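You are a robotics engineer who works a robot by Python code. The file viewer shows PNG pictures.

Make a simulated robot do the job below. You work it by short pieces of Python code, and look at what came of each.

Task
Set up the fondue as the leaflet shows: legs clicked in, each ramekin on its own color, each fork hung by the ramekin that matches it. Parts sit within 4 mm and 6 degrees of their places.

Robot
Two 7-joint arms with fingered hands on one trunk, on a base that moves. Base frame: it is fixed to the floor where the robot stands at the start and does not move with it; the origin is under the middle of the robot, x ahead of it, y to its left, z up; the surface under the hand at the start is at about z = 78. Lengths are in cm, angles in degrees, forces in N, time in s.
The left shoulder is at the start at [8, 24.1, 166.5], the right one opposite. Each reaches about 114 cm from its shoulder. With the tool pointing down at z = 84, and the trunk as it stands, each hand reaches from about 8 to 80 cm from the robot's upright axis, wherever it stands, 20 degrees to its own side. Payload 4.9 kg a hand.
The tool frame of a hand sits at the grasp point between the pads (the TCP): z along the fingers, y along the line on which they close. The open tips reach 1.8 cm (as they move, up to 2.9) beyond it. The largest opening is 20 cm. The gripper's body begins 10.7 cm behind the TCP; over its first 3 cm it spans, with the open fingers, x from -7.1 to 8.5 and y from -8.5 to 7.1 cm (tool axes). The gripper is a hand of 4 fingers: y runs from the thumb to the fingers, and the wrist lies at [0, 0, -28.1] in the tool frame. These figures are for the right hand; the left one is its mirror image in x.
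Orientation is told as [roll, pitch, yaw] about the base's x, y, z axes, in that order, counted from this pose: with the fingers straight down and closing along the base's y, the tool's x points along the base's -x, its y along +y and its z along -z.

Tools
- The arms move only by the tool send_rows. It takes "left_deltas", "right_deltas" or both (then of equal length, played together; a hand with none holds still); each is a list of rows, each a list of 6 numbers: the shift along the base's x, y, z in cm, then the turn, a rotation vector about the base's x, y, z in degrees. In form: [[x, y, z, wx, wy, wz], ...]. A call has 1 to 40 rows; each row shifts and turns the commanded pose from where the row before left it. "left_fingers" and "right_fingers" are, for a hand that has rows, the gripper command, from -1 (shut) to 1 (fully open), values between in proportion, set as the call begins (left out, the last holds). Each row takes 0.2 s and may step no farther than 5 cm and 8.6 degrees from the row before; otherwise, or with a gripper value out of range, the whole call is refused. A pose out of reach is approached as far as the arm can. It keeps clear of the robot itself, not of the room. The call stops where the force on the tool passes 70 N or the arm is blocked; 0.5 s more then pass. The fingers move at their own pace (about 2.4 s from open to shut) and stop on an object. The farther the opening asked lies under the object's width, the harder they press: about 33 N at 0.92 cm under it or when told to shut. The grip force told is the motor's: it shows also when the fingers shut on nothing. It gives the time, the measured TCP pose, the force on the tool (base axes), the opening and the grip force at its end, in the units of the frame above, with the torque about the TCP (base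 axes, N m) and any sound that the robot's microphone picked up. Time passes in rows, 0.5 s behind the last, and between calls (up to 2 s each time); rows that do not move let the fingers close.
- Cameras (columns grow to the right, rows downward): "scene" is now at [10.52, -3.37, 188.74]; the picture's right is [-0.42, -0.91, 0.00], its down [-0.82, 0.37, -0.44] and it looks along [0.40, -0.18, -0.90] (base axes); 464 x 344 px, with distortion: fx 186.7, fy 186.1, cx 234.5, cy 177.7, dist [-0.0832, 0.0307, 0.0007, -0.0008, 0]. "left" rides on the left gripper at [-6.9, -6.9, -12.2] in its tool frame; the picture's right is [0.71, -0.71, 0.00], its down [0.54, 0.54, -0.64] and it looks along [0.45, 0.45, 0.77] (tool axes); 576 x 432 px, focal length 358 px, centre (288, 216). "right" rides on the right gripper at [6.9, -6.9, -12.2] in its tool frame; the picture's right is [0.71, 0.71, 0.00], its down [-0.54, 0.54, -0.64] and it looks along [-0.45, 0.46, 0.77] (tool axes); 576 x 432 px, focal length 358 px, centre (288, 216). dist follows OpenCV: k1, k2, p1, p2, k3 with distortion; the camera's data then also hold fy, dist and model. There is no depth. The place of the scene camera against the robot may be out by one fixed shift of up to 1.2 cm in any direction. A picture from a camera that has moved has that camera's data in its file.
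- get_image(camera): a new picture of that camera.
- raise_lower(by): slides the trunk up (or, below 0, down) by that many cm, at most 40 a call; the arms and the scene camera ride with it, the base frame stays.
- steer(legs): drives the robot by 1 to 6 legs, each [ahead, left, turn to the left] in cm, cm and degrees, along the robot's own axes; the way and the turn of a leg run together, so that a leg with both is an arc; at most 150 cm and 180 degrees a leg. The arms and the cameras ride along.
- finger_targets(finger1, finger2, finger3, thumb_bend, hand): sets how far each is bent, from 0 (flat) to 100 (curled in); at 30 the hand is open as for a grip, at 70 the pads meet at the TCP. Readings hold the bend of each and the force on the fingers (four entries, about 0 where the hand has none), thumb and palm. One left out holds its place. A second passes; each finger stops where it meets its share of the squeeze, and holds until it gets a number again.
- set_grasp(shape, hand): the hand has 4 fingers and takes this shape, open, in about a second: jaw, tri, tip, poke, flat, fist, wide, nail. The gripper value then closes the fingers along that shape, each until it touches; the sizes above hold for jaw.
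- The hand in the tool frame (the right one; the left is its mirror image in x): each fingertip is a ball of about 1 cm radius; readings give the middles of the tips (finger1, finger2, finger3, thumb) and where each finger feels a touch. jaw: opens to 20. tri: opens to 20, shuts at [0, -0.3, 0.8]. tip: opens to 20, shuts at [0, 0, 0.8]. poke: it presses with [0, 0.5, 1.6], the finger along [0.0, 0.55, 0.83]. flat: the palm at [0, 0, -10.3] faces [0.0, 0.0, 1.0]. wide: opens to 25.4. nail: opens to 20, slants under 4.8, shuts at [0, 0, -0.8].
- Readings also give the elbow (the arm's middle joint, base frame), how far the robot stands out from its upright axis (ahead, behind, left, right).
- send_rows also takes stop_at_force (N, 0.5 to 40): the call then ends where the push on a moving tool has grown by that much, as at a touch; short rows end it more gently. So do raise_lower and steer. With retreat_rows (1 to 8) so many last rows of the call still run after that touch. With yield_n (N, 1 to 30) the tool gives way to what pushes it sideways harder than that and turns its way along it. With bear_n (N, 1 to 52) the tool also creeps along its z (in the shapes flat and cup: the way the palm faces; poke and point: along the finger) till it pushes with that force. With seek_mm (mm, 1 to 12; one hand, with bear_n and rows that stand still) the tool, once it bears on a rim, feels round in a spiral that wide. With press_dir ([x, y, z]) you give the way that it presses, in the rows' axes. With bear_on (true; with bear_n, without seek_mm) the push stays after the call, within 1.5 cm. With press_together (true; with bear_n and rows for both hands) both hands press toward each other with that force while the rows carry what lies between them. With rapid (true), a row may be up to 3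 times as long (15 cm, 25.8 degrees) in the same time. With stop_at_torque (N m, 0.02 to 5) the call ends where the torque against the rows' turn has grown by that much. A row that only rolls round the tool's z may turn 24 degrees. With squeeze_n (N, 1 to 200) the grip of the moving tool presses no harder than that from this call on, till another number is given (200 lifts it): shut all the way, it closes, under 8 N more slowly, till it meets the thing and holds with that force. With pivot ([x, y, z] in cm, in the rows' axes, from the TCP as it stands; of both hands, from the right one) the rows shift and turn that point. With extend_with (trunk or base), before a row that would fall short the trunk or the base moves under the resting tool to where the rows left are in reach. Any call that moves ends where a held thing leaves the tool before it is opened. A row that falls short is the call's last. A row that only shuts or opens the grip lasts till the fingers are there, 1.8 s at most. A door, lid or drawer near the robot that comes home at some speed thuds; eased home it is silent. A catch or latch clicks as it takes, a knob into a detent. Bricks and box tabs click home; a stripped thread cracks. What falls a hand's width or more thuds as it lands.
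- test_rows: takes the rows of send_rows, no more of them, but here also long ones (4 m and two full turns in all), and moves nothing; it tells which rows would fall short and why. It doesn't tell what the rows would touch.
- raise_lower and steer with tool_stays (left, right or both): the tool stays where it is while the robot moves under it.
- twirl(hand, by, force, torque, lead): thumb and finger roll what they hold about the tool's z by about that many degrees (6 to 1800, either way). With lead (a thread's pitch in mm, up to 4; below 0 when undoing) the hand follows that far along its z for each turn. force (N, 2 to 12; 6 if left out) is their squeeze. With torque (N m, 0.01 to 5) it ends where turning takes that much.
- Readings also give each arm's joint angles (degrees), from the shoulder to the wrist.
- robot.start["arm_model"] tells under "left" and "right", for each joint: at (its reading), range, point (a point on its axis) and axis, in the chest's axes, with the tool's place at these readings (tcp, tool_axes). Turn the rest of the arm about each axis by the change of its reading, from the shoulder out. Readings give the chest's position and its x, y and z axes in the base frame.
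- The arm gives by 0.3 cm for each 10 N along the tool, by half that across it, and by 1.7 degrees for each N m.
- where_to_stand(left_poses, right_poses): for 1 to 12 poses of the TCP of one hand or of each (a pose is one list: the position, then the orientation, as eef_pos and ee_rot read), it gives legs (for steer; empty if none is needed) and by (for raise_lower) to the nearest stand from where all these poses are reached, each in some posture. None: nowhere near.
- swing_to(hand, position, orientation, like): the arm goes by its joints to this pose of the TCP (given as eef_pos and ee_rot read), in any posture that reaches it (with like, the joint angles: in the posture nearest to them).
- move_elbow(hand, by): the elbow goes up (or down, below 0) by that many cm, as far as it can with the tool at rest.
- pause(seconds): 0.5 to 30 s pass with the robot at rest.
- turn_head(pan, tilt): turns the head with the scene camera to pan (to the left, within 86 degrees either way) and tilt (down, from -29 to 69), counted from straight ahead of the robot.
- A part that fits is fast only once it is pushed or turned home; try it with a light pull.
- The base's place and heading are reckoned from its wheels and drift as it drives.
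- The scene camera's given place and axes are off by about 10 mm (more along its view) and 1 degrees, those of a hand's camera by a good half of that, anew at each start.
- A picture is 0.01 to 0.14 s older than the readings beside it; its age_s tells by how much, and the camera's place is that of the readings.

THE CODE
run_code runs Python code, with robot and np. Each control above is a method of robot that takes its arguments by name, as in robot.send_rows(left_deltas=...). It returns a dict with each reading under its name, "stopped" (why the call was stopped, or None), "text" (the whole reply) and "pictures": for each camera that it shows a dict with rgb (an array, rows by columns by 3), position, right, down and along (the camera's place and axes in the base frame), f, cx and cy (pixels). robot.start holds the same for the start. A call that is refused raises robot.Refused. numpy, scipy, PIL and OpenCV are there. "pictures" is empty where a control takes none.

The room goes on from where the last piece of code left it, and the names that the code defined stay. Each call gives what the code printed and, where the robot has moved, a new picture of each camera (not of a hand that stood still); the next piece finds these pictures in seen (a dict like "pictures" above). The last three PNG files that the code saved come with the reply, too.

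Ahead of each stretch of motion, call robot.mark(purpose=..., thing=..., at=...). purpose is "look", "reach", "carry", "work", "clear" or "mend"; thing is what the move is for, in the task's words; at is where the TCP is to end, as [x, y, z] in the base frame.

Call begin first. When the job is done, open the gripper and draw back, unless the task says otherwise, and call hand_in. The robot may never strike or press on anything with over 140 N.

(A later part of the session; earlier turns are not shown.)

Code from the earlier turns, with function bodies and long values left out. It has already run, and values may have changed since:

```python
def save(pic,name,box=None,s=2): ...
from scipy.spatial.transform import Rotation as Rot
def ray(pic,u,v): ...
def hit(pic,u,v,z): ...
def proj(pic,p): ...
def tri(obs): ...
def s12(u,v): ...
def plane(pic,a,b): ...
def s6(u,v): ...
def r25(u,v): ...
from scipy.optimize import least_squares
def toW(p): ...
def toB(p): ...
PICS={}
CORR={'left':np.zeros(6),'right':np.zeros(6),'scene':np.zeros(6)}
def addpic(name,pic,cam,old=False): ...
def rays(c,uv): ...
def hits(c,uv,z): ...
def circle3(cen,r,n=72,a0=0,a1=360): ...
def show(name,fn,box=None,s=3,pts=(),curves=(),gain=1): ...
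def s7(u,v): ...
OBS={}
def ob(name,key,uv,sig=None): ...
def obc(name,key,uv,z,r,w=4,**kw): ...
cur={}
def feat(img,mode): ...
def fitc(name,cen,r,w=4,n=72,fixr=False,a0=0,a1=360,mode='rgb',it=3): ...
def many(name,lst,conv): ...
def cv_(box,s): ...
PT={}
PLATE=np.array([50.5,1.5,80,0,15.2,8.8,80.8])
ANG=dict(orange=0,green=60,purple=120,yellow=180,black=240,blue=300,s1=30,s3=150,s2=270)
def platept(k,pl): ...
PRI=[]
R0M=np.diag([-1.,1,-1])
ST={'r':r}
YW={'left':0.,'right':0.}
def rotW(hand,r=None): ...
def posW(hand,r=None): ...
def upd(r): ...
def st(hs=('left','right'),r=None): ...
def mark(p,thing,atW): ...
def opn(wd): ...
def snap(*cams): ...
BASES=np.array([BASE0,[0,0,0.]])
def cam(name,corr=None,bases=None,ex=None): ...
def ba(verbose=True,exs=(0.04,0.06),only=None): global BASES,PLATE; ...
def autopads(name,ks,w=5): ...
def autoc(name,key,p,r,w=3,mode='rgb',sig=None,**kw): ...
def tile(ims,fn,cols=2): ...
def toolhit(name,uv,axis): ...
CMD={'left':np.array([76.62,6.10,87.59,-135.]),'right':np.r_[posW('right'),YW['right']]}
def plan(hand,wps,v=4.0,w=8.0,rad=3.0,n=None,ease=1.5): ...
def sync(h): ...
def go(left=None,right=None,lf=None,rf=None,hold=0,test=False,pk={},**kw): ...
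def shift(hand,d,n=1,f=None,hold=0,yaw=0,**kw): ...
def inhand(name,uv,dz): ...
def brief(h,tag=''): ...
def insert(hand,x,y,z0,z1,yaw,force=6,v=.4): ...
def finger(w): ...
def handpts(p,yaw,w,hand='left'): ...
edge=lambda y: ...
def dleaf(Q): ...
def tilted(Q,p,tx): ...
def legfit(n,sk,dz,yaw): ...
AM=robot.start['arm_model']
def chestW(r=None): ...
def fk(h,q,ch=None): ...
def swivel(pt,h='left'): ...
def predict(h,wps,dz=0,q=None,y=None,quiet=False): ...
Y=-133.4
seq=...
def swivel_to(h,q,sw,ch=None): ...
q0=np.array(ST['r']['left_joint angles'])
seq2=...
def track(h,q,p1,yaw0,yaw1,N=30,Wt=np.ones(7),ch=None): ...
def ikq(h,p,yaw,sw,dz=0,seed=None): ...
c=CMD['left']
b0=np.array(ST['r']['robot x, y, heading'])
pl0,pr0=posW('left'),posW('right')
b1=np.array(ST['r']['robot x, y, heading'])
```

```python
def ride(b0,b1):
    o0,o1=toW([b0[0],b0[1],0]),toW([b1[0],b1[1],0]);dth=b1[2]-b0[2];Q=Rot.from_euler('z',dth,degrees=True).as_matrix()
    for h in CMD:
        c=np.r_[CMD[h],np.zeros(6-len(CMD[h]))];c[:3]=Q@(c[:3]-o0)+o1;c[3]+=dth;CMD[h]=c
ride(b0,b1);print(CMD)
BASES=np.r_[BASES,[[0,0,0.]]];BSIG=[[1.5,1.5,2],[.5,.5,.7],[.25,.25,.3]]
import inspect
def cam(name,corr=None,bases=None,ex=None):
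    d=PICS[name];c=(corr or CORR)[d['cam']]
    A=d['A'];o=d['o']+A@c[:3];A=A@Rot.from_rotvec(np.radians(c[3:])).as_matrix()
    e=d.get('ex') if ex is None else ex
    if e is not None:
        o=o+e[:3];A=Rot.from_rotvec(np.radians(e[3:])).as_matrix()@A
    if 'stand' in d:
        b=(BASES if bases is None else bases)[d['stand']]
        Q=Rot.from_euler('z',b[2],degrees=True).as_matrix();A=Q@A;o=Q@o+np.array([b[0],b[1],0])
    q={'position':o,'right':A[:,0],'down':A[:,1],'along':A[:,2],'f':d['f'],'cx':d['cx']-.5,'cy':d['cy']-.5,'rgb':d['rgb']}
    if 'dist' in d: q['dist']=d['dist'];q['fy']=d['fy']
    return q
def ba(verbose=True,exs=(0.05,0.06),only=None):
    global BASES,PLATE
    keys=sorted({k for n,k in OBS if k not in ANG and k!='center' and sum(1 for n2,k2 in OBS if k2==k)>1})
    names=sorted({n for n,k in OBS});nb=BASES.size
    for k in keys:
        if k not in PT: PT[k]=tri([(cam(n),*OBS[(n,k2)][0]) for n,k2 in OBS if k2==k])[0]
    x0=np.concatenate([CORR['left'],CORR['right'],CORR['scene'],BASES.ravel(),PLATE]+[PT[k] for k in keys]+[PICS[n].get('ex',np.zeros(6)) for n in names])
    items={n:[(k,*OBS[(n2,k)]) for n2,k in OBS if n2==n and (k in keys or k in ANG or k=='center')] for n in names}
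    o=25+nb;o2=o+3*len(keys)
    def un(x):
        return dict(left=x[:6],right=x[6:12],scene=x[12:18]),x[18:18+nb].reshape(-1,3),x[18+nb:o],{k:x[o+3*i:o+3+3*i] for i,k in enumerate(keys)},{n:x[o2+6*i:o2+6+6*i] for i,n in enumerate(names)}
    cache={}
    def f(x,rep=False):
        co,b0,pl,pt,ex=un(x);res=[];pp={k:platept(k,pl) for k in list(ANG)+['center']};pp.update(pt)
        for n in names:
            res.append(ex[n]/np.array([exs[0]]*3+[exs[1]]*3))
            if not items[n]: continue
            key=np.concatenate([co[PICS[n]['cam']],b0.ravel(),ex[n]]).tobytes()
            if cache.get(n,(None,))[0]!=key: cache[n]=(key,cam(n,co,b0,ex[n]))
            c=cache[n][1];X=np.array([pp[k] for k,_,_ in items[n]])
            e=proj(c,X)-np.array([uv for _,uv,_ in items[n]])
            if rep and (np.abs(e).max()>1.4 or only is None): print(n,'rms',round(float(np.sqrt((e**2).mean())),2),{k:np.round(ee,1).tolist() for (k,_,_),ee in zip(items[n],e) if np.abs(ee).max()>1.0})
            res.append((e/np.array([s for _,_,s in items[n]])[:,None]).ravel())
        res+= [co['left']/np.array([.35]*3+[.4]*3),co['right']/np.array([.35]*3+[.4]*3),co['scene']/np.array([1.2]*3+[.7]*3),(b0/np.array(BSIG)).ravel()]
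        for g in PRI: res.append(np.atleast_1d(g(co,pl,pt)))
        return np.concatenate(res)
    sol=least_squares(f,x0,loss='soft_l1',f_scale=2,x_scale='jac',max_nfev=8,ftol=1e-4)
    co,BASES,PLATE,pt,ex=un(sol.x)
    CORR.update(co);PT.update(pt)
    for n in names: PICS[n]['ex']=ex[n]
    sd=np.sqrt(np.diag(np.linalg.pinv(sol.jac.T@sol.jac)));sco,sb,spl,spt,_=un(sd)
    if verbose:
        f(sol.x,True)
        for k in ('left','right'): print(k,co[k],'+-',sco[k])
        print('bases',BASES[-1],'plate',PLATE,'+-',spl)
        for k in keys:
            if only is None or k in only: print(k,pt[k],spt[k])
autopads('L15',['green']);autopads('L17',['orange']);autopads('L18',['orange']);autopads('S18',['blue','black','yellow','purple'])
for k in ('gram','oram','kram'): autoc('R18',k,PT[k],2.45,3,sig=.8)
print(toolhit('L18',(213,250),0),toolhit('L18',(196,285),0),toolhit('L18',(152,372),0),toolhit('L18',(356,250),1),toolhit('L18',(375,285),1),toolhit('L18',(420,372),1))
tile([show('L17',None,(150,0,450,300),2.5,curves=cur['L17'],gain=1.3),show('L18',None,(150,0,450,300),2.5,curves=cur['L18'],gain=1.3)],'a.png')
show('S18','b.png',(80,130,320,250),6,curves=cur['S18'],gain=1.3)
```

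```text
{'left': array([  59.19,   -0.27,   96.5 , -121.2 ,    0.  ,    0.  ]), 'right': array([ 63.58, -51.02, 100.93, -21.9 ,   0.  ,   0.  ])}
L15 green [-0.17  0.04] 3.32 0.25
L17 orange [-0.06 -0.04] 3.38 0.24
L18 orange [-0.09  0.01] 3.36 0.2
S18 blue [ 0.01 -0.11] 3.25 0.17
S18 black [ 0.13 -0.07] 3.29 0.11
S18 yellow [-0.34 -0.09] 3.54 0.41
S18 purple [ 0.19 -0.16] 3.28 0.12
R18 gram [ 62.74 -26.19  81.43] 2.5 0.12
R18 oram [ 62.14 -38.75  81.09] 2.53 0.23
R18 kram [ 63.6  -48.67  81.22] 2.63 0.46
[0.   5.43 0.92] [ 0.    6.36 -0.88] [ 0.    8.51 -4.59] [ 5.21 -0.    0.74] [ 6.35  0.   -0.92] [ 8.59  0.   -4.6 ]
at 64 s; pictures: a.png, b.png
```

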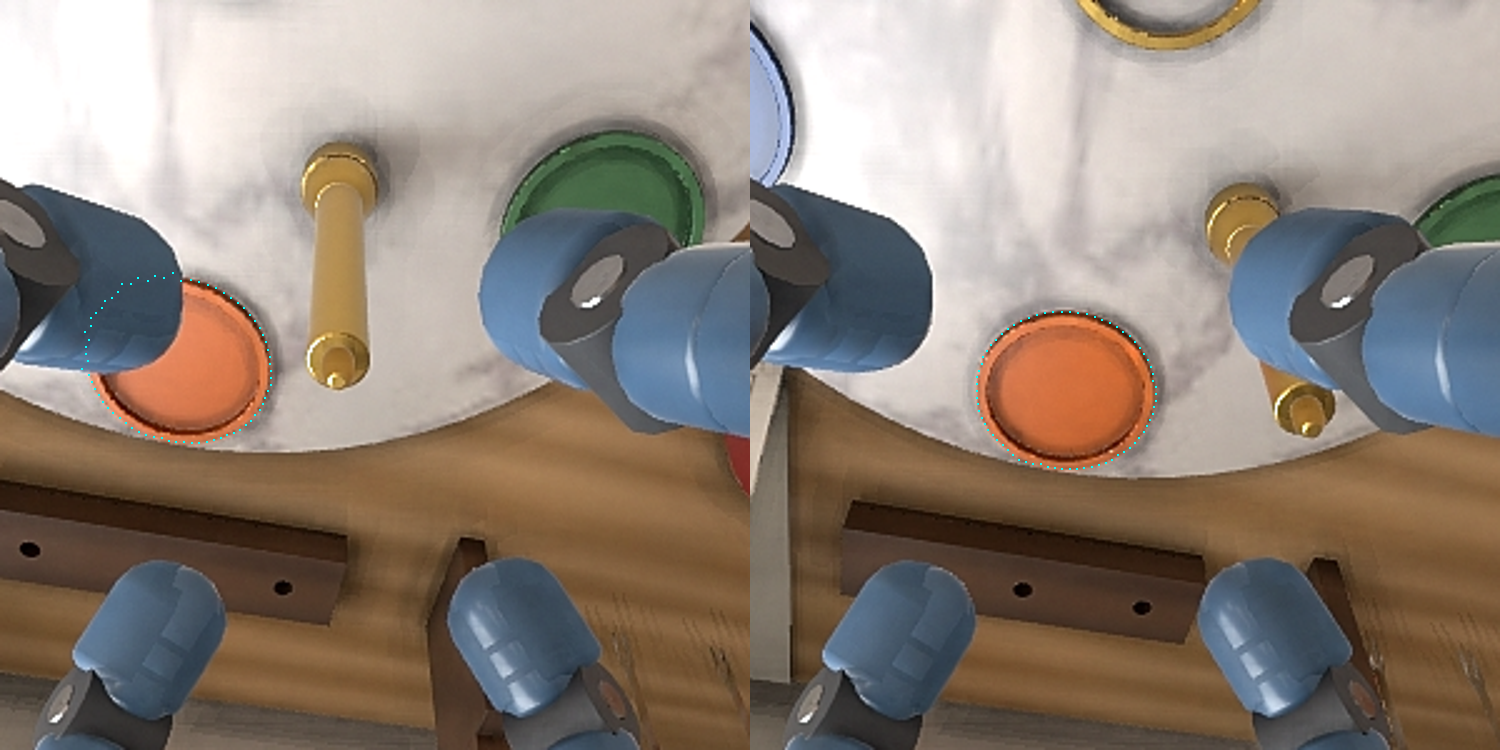

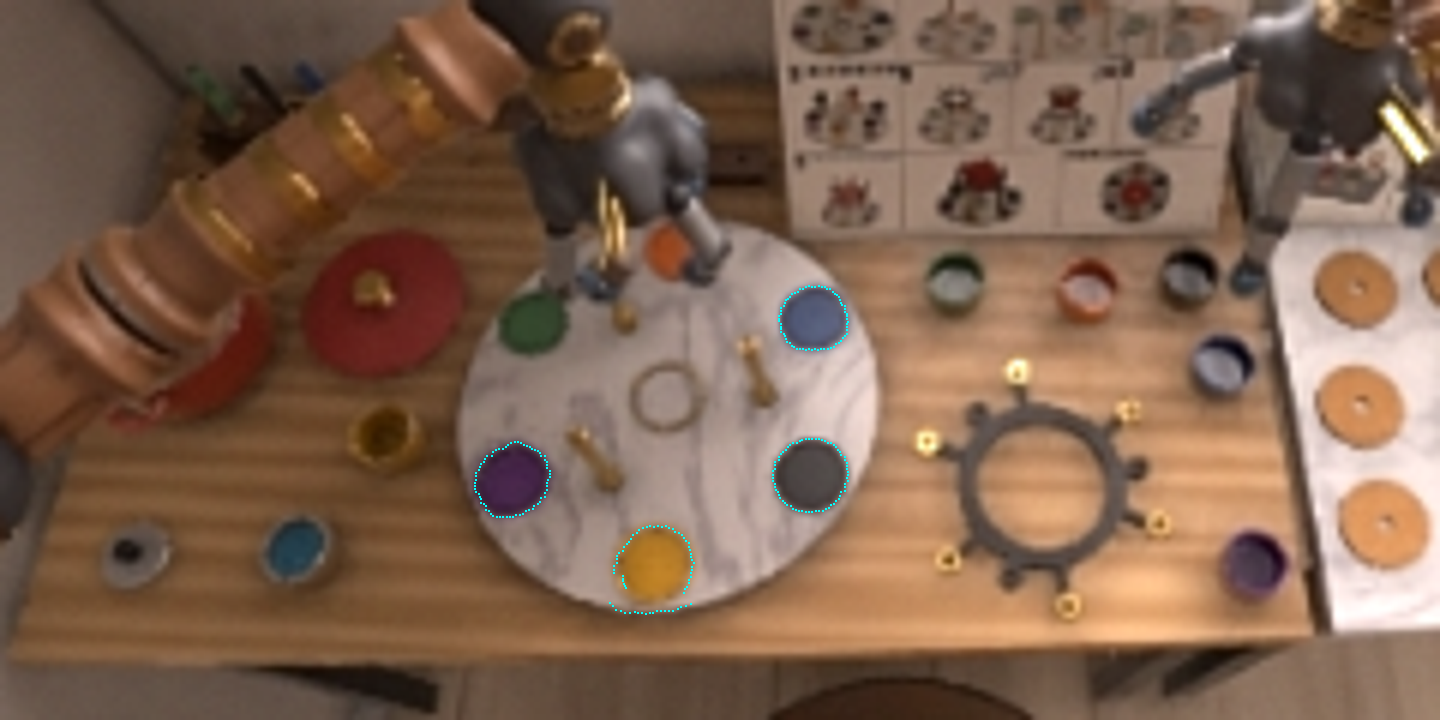

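```python
for k in list(OBS):
    if k[0][0]=='S' and k[1] in('yellow','orange'): del OBS[k]
a=cv_((150,0),2.5)
ob('L17','tipA',a(336,381),.6);ob('L18','tipA',a(1309-750,430),.6)
ob('L17','blkFL',a(347,562),1);ob('L18','blkFL',a(1204-750,581),1);ob('L17','postF',a(463,538),.8);ob('L18','postF',a(1313-750,560),.8)
ba(only=['tipA','can','capknob','yram','gram'])
for h in ('left','right'): CMD[h]=np.r_[posW(h)+[.15,-.05,-.1],YW[h],0,0]
cn=PT['can'];Y=PLATE[3]+15-150
mark('reach','fuel can',(cn[0],cn[1],81.3))
go(left=[(47,15,97,-128),(cn[0]+.15,cn[1]-.05,89,Y)],lf=opn(8),test=True)
go(left=[(47,15,97,-128),(cn[0]+.15,cn[1]-.05,89,Y)],lf=opn(8),pk=dict(v=3.2,rad=8));st(['left'])
n,=snap('left');cur[n]=[]
f=autoc(n,'can',cn,2.8,5,mode='bright')
show(n,'a.png',(130,0,450,280),4,curves=cur[n],pts=[cn])
```

```text
S1 rms 0.52 {'leafTR': [-0.5, 2.0]}
left [ 0.24  0.11 -0.19 -0.23 -0.15  0.16] +- [0.07 0.17 0.2  0.1  0.1  0.09]
right [-0.59 -0.08  0.23 -0.07 -0.1  -0.04] +- [0.14 0.19 0.21 0.11 0.11 0.11]
bases [-0.02  0.09 -0.06] plate [51.16 -0.16 80.07  1.61 15.17  8.8  80.96] +- [0.07 0.07 0.27 0.14 0.03 0.02 0.27]
can [36.53 29.89 81.82] [0.2  0.2  0.34]
capknob [36.24 45.88 80.57] [0.32 0.37 0.41]
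gram [ 62.76 -26.34  81.47] [0.1  0.15 0.3 ]
tipA [58.64  4.42 92.24] [0.15 0.1  0.35]
yram [46.89 24.58 81.61] [0.16 0.17 0.34]
12 every row is in reach
t 67.4 stopped: None
left W [36.62 29.9  89.06] rp [0. 0.] yaw -133.4 F [-0.02  0.57  0.1 ] T [0.02 0.04 0.  ] w 7.87 g 0.2
   ff [0.1, 0.0, 0.0, 0.0, 0.1, 0.0] tips [[-5.02, 0.04, 0.87], [-0.02, 4.99, 0.77], [4.99, -0.02, 0.79], [0.04, -4.86, 0.83]] 
   q [101.1, 78.5, -136.2, 119.1, 52.5, -58.5, -9.6] elbow [  6.46  45.65 140.95]
   > left joints allow a turn about the tool's z of: [170.0, -180.0]
   > stops so far: 1
pics ['L19']
L19 can [36.31 30.03 81.82] 2.76 0.1
at 67 s; pictures: scene, left, a.png
```

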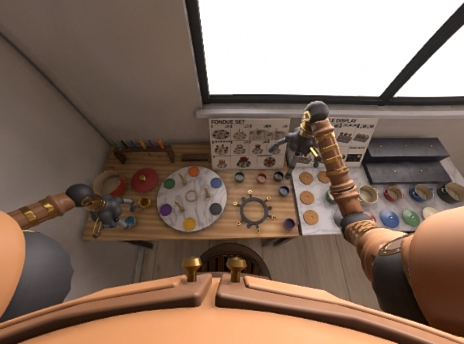

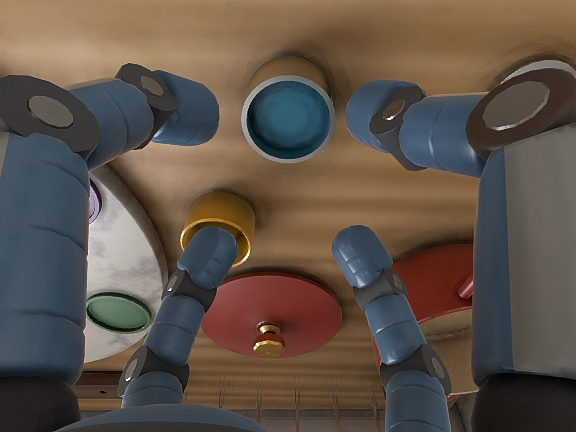

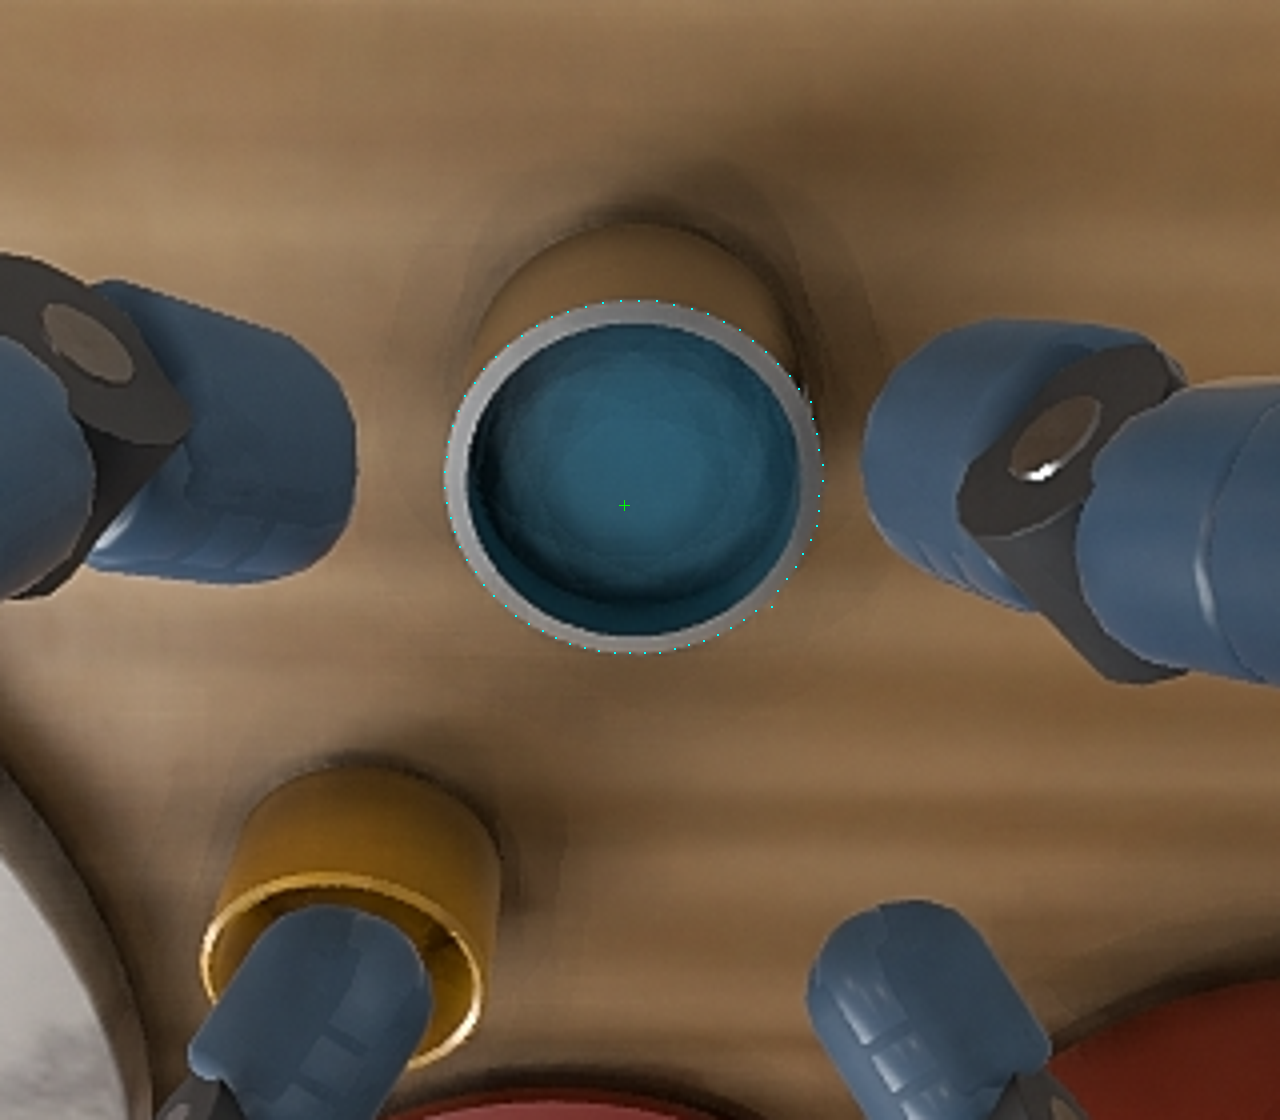

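```python
ob(n,'lidknob',(268,348),1)
autopads(n,['green'])
ba(only=['can','capknob','lidknob'])
cn=PT['can'];off=CMD['left'][:3]-posW('left')
go(left=[(cn[0]+off[0],cn[1]+off[1],81.2,Y)],pk=dict(v=2));brief('left')
shift('left',[0,0,0],1,f=-1,hold=2,squeeze_n=12);st(['left'])
n,=snap('left')
q=predict('left',[(36.4,30,97,Y),(51.2,-.2,97,Y),(51.2,-.2,83.2,Y),(51.2,-.2,96.5,Y),(36.2,45.7,90,Y),(36.2,45.7,80.5,Y)])
```

```text
L19 green [-0.04  0.13] 3.34 0.6
S1 rms 0.52 {'leafTR': [-0.5, 2.1]}
left [ 0.24  0.11 -0.2  -0.24 -0.17  0.17] +- [0.07 0.17 0.2  0.09 0.1  0.08]
right [-0.61 -0.08  0.22 -0.07 -0.1  -0.03] +- [0.14 0.19 0.21 0.11 0.11 0.11]
bases [-0.02  0.09 -0.05] plate [51.15 -0.15 80.05  1.61 15.18  8.8  80.95] +- [0.07 0.06 0.26 0.11 0.03 0.02 0.26]
can [36.4  30.02 81.66] [0.08 0.07 0.27]
capknob [36.22 45.93 80.54] [0.3  0.36 0.4 ]
lidknob [61.06 28.58 82.26] [0.09 0.09 0.27]
 t 69.1 [36.22 30.08 81.26] F [-0.46  0.97  0.1 ] w 7.89 elbowY 44.3  []
t 72.4 stopped: None
left W [36.23 30.1  81.27] rp [0. 0.] yaw -133.4 F [ 0.95 -0.75  0.2 ] T [ 0.01 -0.01  0.  ] w 0.01 g 11.8
   ff [0.0, 0.1, 0.0, 0.0, 0.0, 0.1] tips [[-1.3, -0.06, 0.8], [0.0, 0.94, 0.84], [1.22, 0.0, 1.12], [-0.11, -0.74, 0.82]] 
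   q [99.9, 71.8, -140.1, 109.5, 48.5, -54.3, -11.3] elbow [  7.33  44.26 135.71]
   > left_mean force: [-0.07, -0.03, -0.08]
   > right_mean force: [0.08, -0.1, -0.16]
   > left joints allow a turn about the tool's z of: [170.0, -190.0]
   > stops so far: 1
pics ['L20']
[  36.4    30.     97.   -133.39] elbow [  5.07  47.25 146.4 ] maxY 47.3 sw 109 q [ 103.   86. -131.  127.   59.  -62.   -9.]
[  51.2    -0.2    97.   -133.39] elbow [ 32.49  36.49 130.8 ] maxY 47.3 sw 78 q [  63.   63. -116.  123.   53.  -85.   25.]
[  51.2    -0.2    83.2  -133.39] elbow [ 31.08  33.3  125.51] maxY 36.3 sw 78 q [  63.   56. -125.  108.   45.  -74.   20.]
[  51.2    -0.2    96.5  -133.39] elbow [ 32.41  36.4  130.58] maxY 36.4 sw 78 q [  63.   63. -117.  123.   53.  -85.   24.]
[  36.2    45.7    90.   -133.39] elbow [  4.7   47.02 145.29] maxY 47.1 sw 117 q [ 103.   84. -133.  103.   71.  -51.  -34.]
[  36.2    45.7    80.5  -133.39] elbow [  7.01  45.56 138.26] maxY 47.0 sw 116 q [ 100.   75. -136.   92.   67.  -46.  -36.]
at 72 s; pictures: scene, left
```

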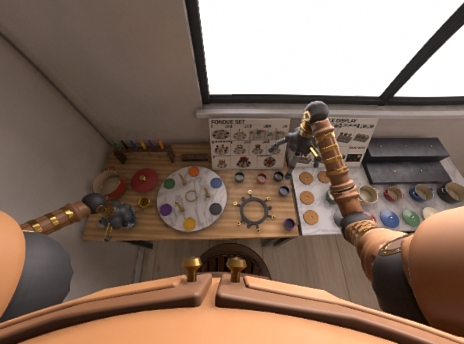

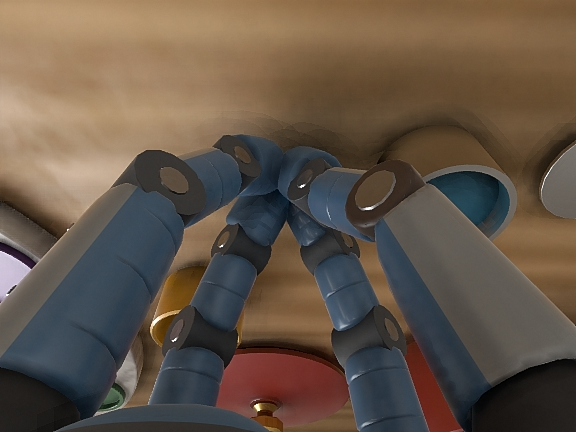

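```python
print(ST['r']['text'])
cur[n]=[]
f=fitc(n,hits(cam(n),(468,208),81.66)[0],2.76,8,mode='bright',a0=20,a1=190);print(f['c'],f['r'],f['res'])
show(n,'a.png',(330,100,576,300),6,curves=[f['e'],circle3(np.r_[f['c'][:2],78.05],2.76),circle3(np.r_[PT['capknob'][:2],78.6],2.9)],gain=1.4)
m,=snap('scene');tile([show('S18',None,(80,170,170,250),9,gain=1.5),show(m,None,(80,170,170,250),9,gain=1.5)],'b.png')
print(hits(cam('L19'),cv_((130,0),4)(634,223),78.05))
```

```text
t: 72.4
left_eef_pos: [69.9, 1.5, 81.27]
left_ee_rot: [0.0, 0.0, 179.6]
left_contact_force: [0.1, -1.2, 0.2]
left_mean force: [-0.07, -0.03, -0.08]
left_torque: [0.0, -0.01, 0.0]
left_gripper_width: 0.01
left_grip_force: 11.8
left_shape: jaw
left_bend: [68.0, 70.0, 68.0, 70.0]
left_finger forces: [0.0, 0.1, 0.0, 0.0, 0.0, 0.1]
left_fingertips: [[-1.3, -0.06, 0.8], [0.0, 0.94, 0.84], [1.22, 0.0, 1.12], [-0.11, -0.74, 0.82]]
left_joint angles: [99.9, 71.8, -140.1, 109.5, 48.5, -54.3, -11.3]
left_elbow: [60.55, 32.29, 135.71]
right_eef_pos: [29.06, -73.87, 100.84]
right_ee_rot: [-0.4, -0.1, -68.7]
right_contact_force: [-0.1, 0.4, -0.6]
right_mean force: [0.08, -0.1, -0.16]
right_torque: [0.0, -0.01, 0.01]
right_gripper_width: 19.99
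right_grip_force: 0.0
right_shape: jaw
right_bend: [30.0, 30.0, 30.0, 30.0]
right_finger forces: [0.0, 0.0, 0.0, 0.0, 0.1, 0.0]
right_fingertips: [[10.89, 0.04, 0.81], [0.04, 10.93, 0.76], [-10.9, -0.02, 0.81], [-0.02, -11.01, 0.78]]
right_joint angles: [61.4, 30.0, -71.8, 108.9, 31.3, -115.3, -45.9]
right_elbow: [-5.55, -55.72, 114.74]
left joints allow a turn about the tool's z of: [170.0, -190.0]
trunk travel left (down, up): [-54.5, 29.5]
robot x, y, heading: [10.8, -9.69, -47.2]
stands out: [71.3, 30.0, 74.3, 51.0]
chest position: [10.67, -10.0, 152.67]
chest axes: [[0.6814, -0.7319, -0.0025], [0.7319, 0.6814, -0.0011], [0.0025, -0.0011, 1.0]]
head pan, tilt: [0.0, 63.5]
stops so far: 1
[35.86 38.16 81.66] 2.4075514955126707 1.286975812453521
pics ['S21']
[[33.65 29.95 78.05]]
at 72 s; pictures: a.png, b.png
```

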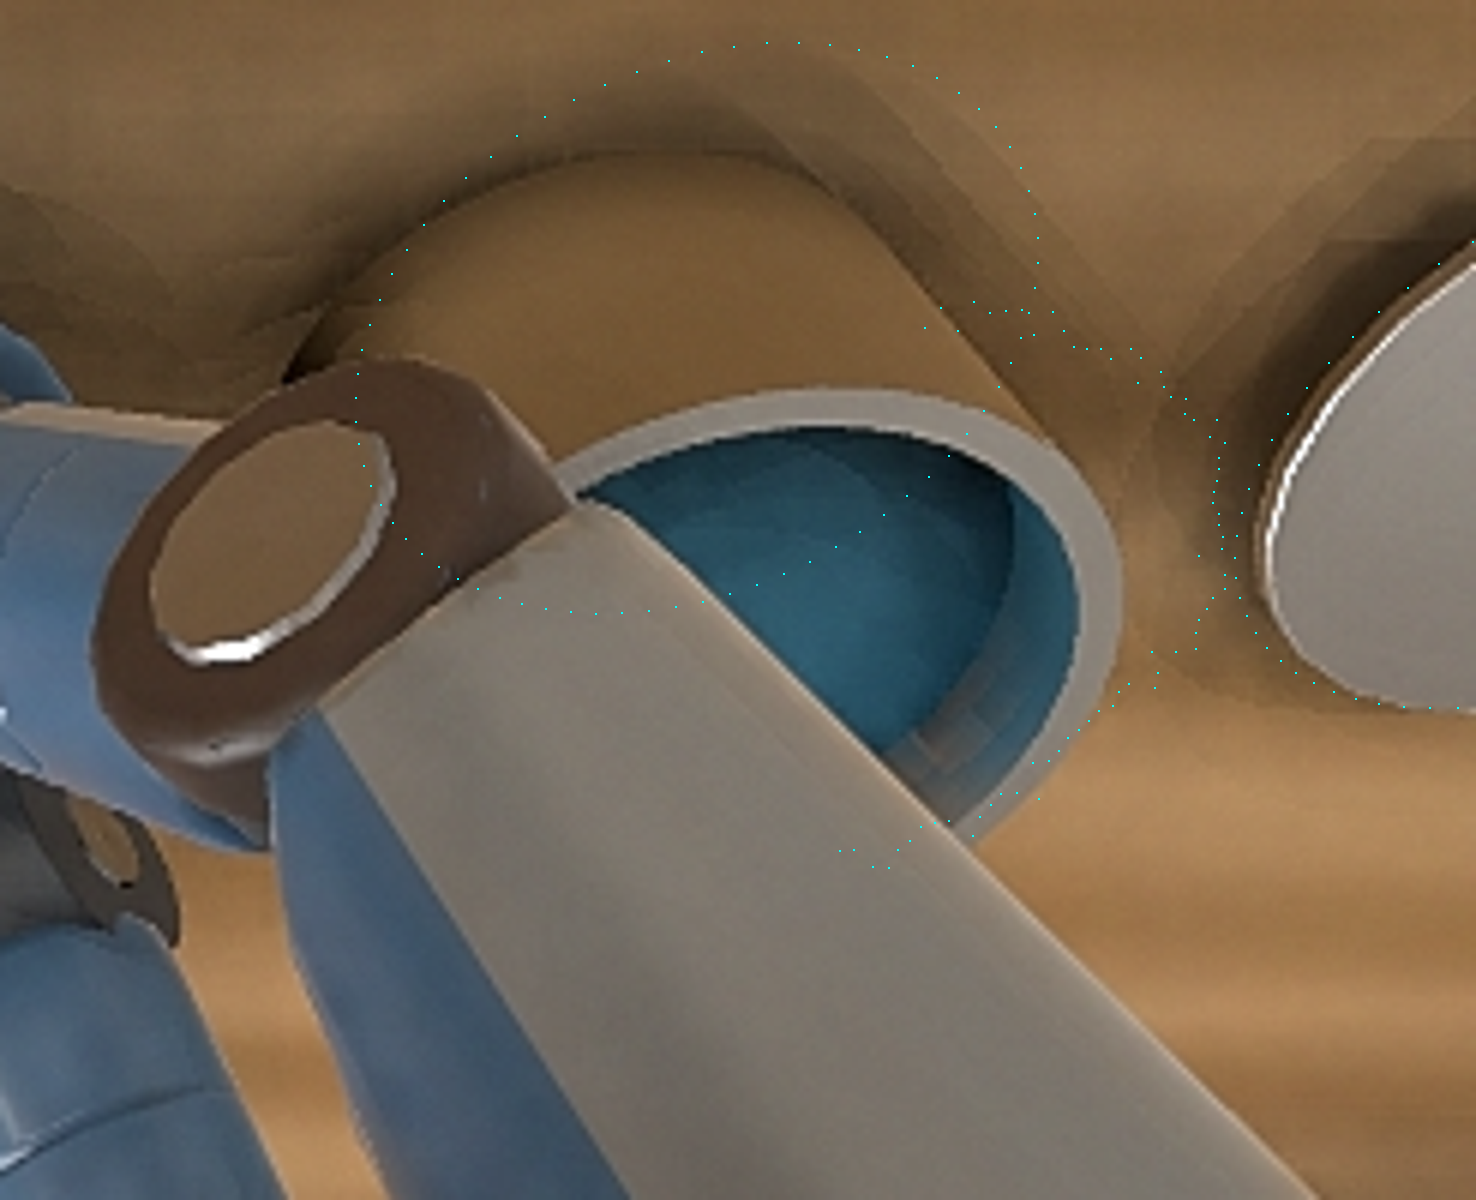

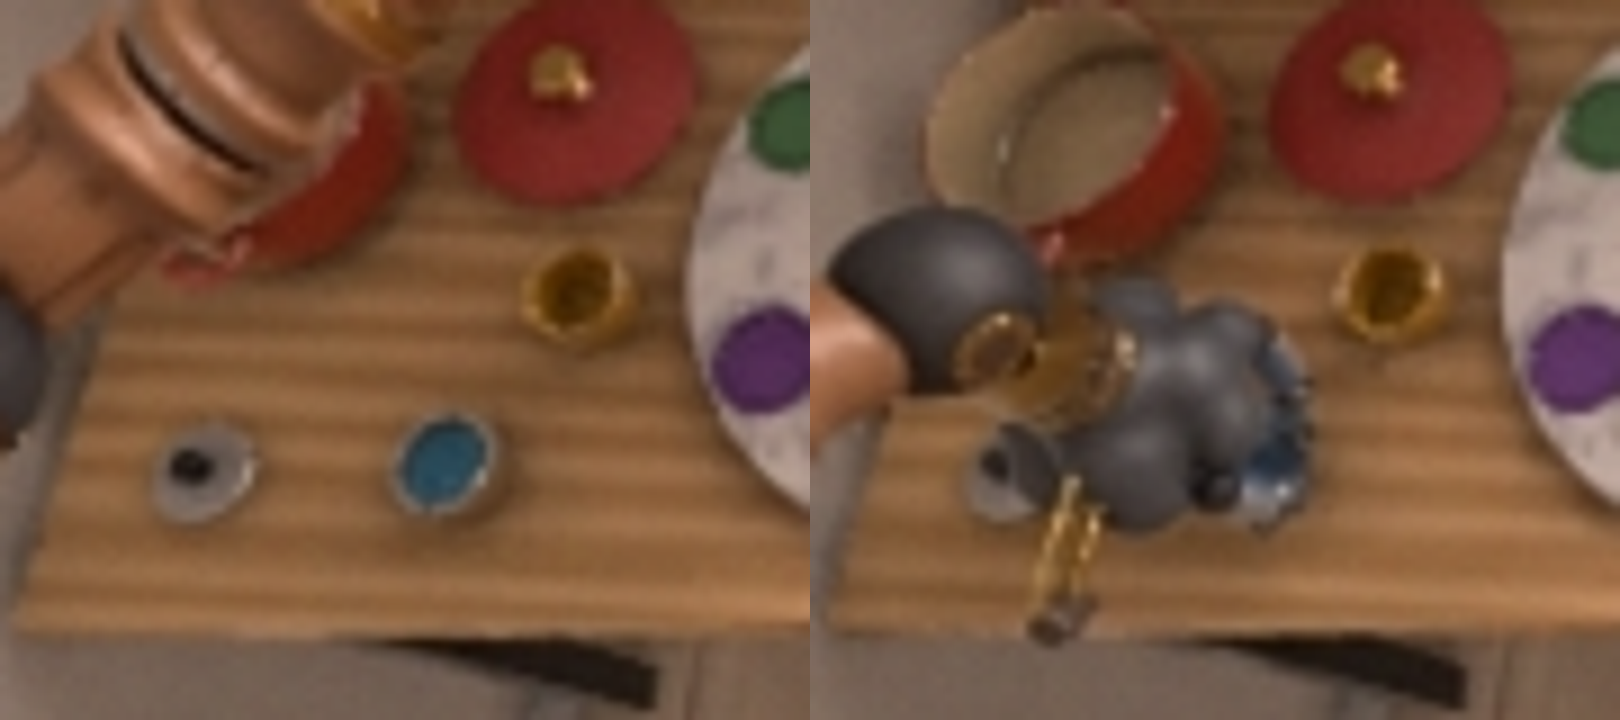

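```python
a=cv_((330,100),6)
E=np.array([a(*p) for p in [(560,461),(680,409),(840,388),(960,402),(1060,450),(1115,540),(1120,620),(1090,720),(1030,795),(980,838)]])
X=hits(cam(n),E,81.66)[:,:2];s=least_squares(lambda x:np.linalg.norm(X-x[:2],axis=1)-x[2],[36.5,37,2.76]);print(s.x,s.fun)
can2=np.r_[s.x[:2],81.66]
tile([show('L1',None,(80,180,230,300),5,gain=1.6),show('L3',None,(335,185,520,335),4,gain=1.6),show('R0',None,(270,275,390,365),6,gain=1.6),show('L2',None,(50,245,215,372),4.5,gain=1.6)],'a.png')
```

```text
[36.7  37.43  2.79] [-0.01  0.01 -0.01  0.    0.02 -0.01 -0.02  0.02  0.01 -0.01]
at 72 s; pictures: a.png
```

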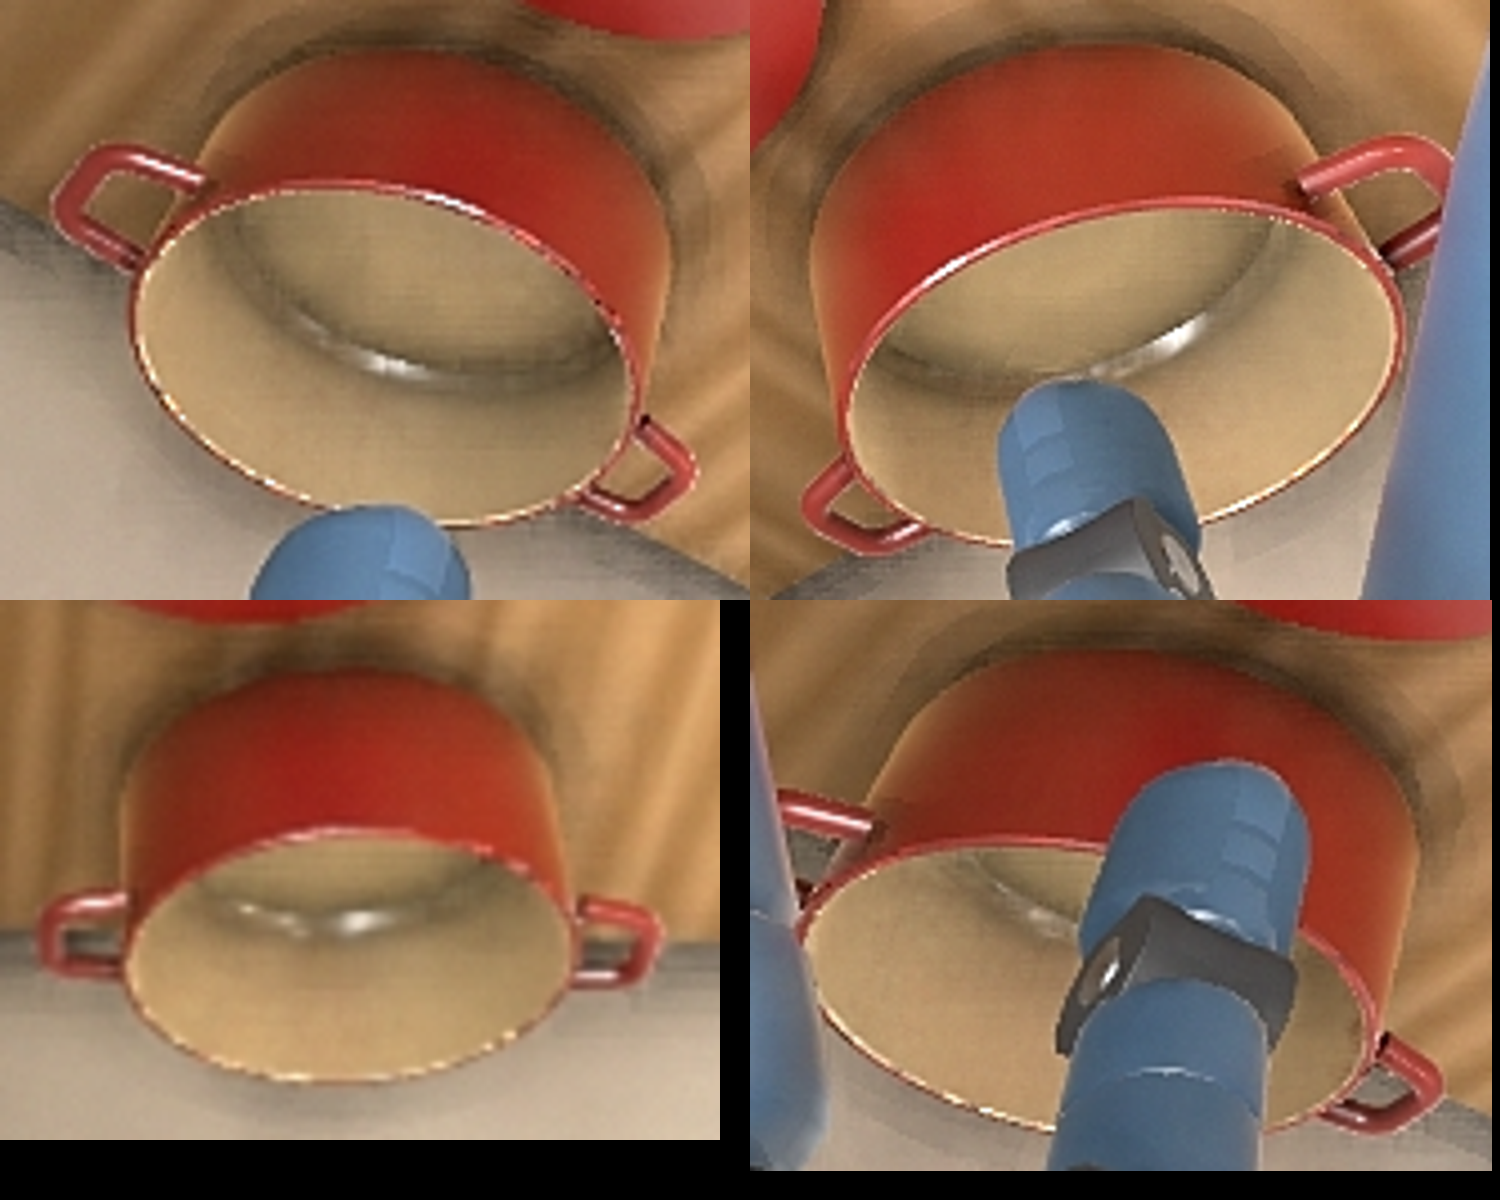

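```python
def mv(box,s,ox=0,oy=0): return lambda u,v:(box[0]+(u-ox)/s-.5,box[1]+(v-oy)/s-.5)
A1=mv((80,180),5);A3=mv((335,185),4,750);A0=mv((270,275),6,0,600);A2=mv((50,245),4.5,750,600)
rim={'L1':[A1(*p) for p in [(132,320),(165,240),(250,195),(350,186),(470,213),(570,272),(630,360),(632,440),(570,502),(470,526),(270,490),(175,415)]],
'L3':[A3(*p) for p in [(843,430),(875,345),(960,268),(1080,218),(1200,204),(1320,224),(1390,285),(1400,350),(1350,440),(1240,515),(960,540),(880,500)]],
'R0':[A0(*p) for p in [(126,970),(160,900),(250,848),(350,833),(470,848),(550,898),(575,960),(545,1020),(450,1068),(330,1082),(200,1055)]],
'L2':[A2(*p) for p in [(800,940),(860,873),(960,845),(1080,845),(1340,965),(1375,1030),(1350,1095),(1000,1120),(880,1062)]]}
def fitrim(obs,x0):
    f=lambda x:np.concatenate([np.linalg.norm(hits(cam(k),np.array(v),x[2])[:,:2]-x[:2],axis=1)-x[3] for k,v in obs.items()])
    s=least_squares(f,x0);print(s.x,np.abs(s.fun).mean());return s.x
POT=fitrim(rim,[57,45,86,7])
hb=tri([(cam('L1'),*A1(80,185)),(cam('L3'),*A3(840,520)),(cam('R0'),*A0(50,940))]);hf=tri([(cam('L1'),*A1(668,490)),(cam('R0'),*A0(645,945)),(cam('L2'),*A2(1415,1100))]);print(hb,hf)
print(np.degrees(np.arctan2(*(hb[0]-hf[0])[1::-1])))
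for k,uv in [('L1',A1(430,48)),('L3',A3(1100,45)),('R0',A0(350,668))]:
    p=hits(cam(k),uv,78.4)[0];print(p,np.linalg.norm(p[:2]-POT[:2]))
```

```text
[56.22 46.04 85.52  7.56] 0.06947728096545756
(array([66.35, 46.56, 84.44]), [0.15, 0.32, 0.17]) (array([46.19, 45.55, 84.58]), [0.01, 0.06, 0.07])
2.852614623516213
[60.58 40.36 78.4 ] 7.162789779786283
[51.09 41.14 78.4 ] 7.095792381248433
[56.59 39.29 78.4 ] 6.767038494896525
at 72 s; pictures: none, as the robot has not moved
```

```python
mark('mend','fuel can',(can2[0],can2[1],81.3))
c=CMD['left']
go(left=[(c[0],c[1],86.5,Y),(can2[0]+.15,can2[1]-.05,86,Y)],lf=opn(7.6),pk=dict(v=2,rad=2));st(['left'])
n,=snap('left');cur[n]=[]
f=fitc(n,can2,2.78,5,mode='bright');print(f['c'],f['r'],f['res'])
show(n,'a.png',(130,0,450,280),3,curves=[f['e']],pts=[can2])
```

```text
t 74.4 stopped: None
left W [36.77 37.59 86.1 ] rp [ 0.1 -0.1] yaw -133.5 F [ 0.29 -0.13 -0.3 ] T [ 0.01 -0.01 -0.01] w 7.53 g 0.1
   ff [0.1, 0.0, 0.0, 0.0, 0.1, 0.0] tips [[-4.8, 0.0, 0.9], [0.01, 4.74, 0.78], [4.79, 0.0, 0.91], [0.01, -4.8, 0.8]] 
   q [101.0, 79.3, -136.4, 107.9, 59.6, -51.5, -21.1] elbow [  6.37  46.   141.19]
   > left joints allow a turn about the tool's z of: [160.0, -200.0]
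   > stops so far: 1
pics ['L22']
[36.77 37.35 81.66] 2.769511504014994 0.1678658179085639
at 74 s; pictures: scene, left, a.png
```

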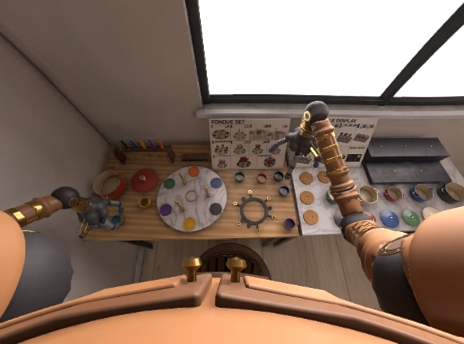

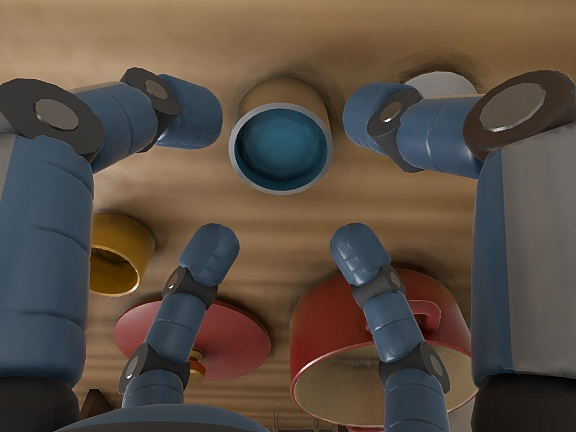

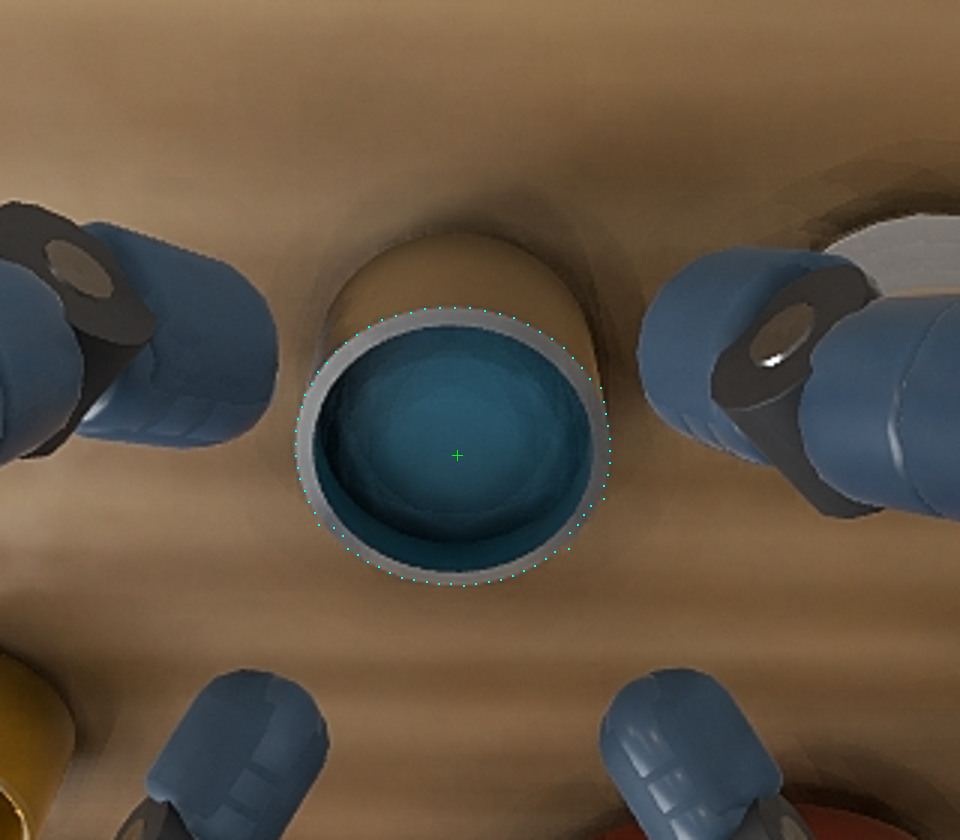

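```python
def over(hand,p,z,yaw=None,**kw):
    off=CMD[hand][:3]-posW(hand)
    return go(**{hand:[(p[0]+off[0],p[1]+off[1],z,CMD[hand][3] if yaw is None else yaw)]},**kw)
over('left',[36.8,37.38],80.9,pk=dict(v=2));brief('left')
shift('left',[0,0,0],1,f=opn(5.0),hold=2,squeeze_n=200);st(['left'])
n,=snap('left')
```

```text
t 75.9 [36.91 37.38 80.95] F [-0.19 -0.64  0.  ] w 7.53 elbowY 45.0  []
t 77.4 stopped: None
left W [36.91 37.37 80.92] rp [0. 0.] yaw -133.4 F [-0.29  0.13  0.  ] T [-0.01 -0.04 -0.01] w 5.57 g 20.9
   ff [17.2, 17.4, 18.3, 0.0, 17.7, 0.0] tips [[-3.51, -0.1, 0.74], [-0.04, 3.4, 0.73], [3.4, -0.01, 0.73], [-0.02, -3.41, 0.67]] 
   q [99.8, 74.3, -138.4, 101.9, 57.0, -49.4, -21.8] elbow [  7.6   45.01 137.71]
   > left_mean force: [0.2, -0.09, 0.2]
   > left_touch: [[-2.74, 0.06, 0.74], [0.08, 2.78, 0.69], [2.65, -0.12, 0.71], [-0.11, -2.81, 0.6]]
   > right_mean force: [-0.1, -0.01, 0.13]
   > left joints allow a turn about the tool's z of: [160.0, -200.0]
   > stops so far: 1
pics ['L23']
at 77 s; pictures: scene, left
```

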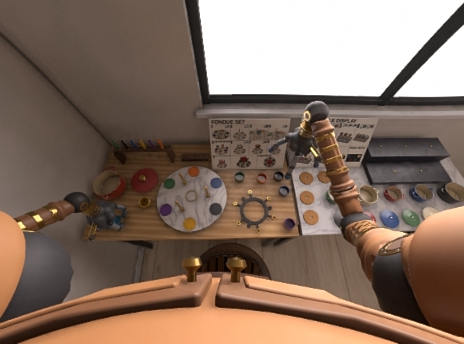

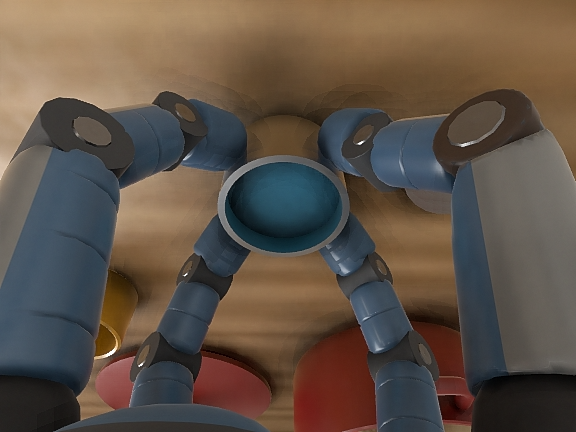

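```python
f=fitc(n,np.r_[posW('left')[:2],81.7],2.78,5,mode='bright');print('in hand',f['c']-posW('left'),f['r'],f['res'])
C=PLATE[:2].copy();c=CMD['left']
mark('carry','fuel can',(C[0],C[1],82.7))
go(left=[(c[0],c[1],88,Y),(45,17,97,Y),(C[0]+.12,C[1]-.05,97,Y),(C[0]+.12,C[1]-.05,91,Y)],pk=dict(v=3.2,rad=3.5),hold=1);st(['left'])
n,=snap('left')
f=fitc(n,posW('left')+[0,0,.8],2.78,5,mode='bright');print('in hand',f['c']-posW('left'),f['r'],f['res'])
g=fitc(n,platept('center',PLATE),3.36,4,mode='sat',a0=100,a1=260);print(g['c'],g['r'],g['res'])
show(n,'a.png',(100,0,480,330),3.5,curves=[f['e'],g['e']],pts=[np.r_[platept(k,PLATE)[:2],92.25] for k in ('s1','s2','s3')])
```

```text
in hand [-0.26 -0.07  0.78] 2.7613341176555655 0.20268797417918571
t 81.7 stopped: None
left W [51.14  0.   90.79] rp [-0.1  0. ] yaw -133.5 F [ 0.63  0.23 -1.4 ] T [ 0.01  0.01 -0.04] w 5.52 g 19.2
   ff [16.6, 16.1, 17.3, 0.0, 15.4, 0.0] tips [[-3.51, -0.1, 0.74], [-0.04, 3.4, 0.73], [3.4, -0.01, 0.73], [-0.03, -3.43, 0.76]] 
   q [63.7, 61.1, -121.7, 117.9, 49.0, -79.6, 23.1] elbow [ 31.94  35.38 129.33]
   > left_touch: [[-2.74, 0.1, 0.7], [0.02, 2.71, 0.75], [2.55, -0.16, 0.62], [-0.03, -2.83, 0.74]]
   > left joints allow a turn about the tool's z of: [220.0, -190.0]
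   > stops so far: 1
pics ['L24']
in hand [-0.08 -0.08  0.8 ] 2.784970062631775 0.22641596131679748
[51.19 -0.18 80.05] 3.3468194902883943 0.14155292074251002
at 82 s; pictures: scene, left, a.png
```

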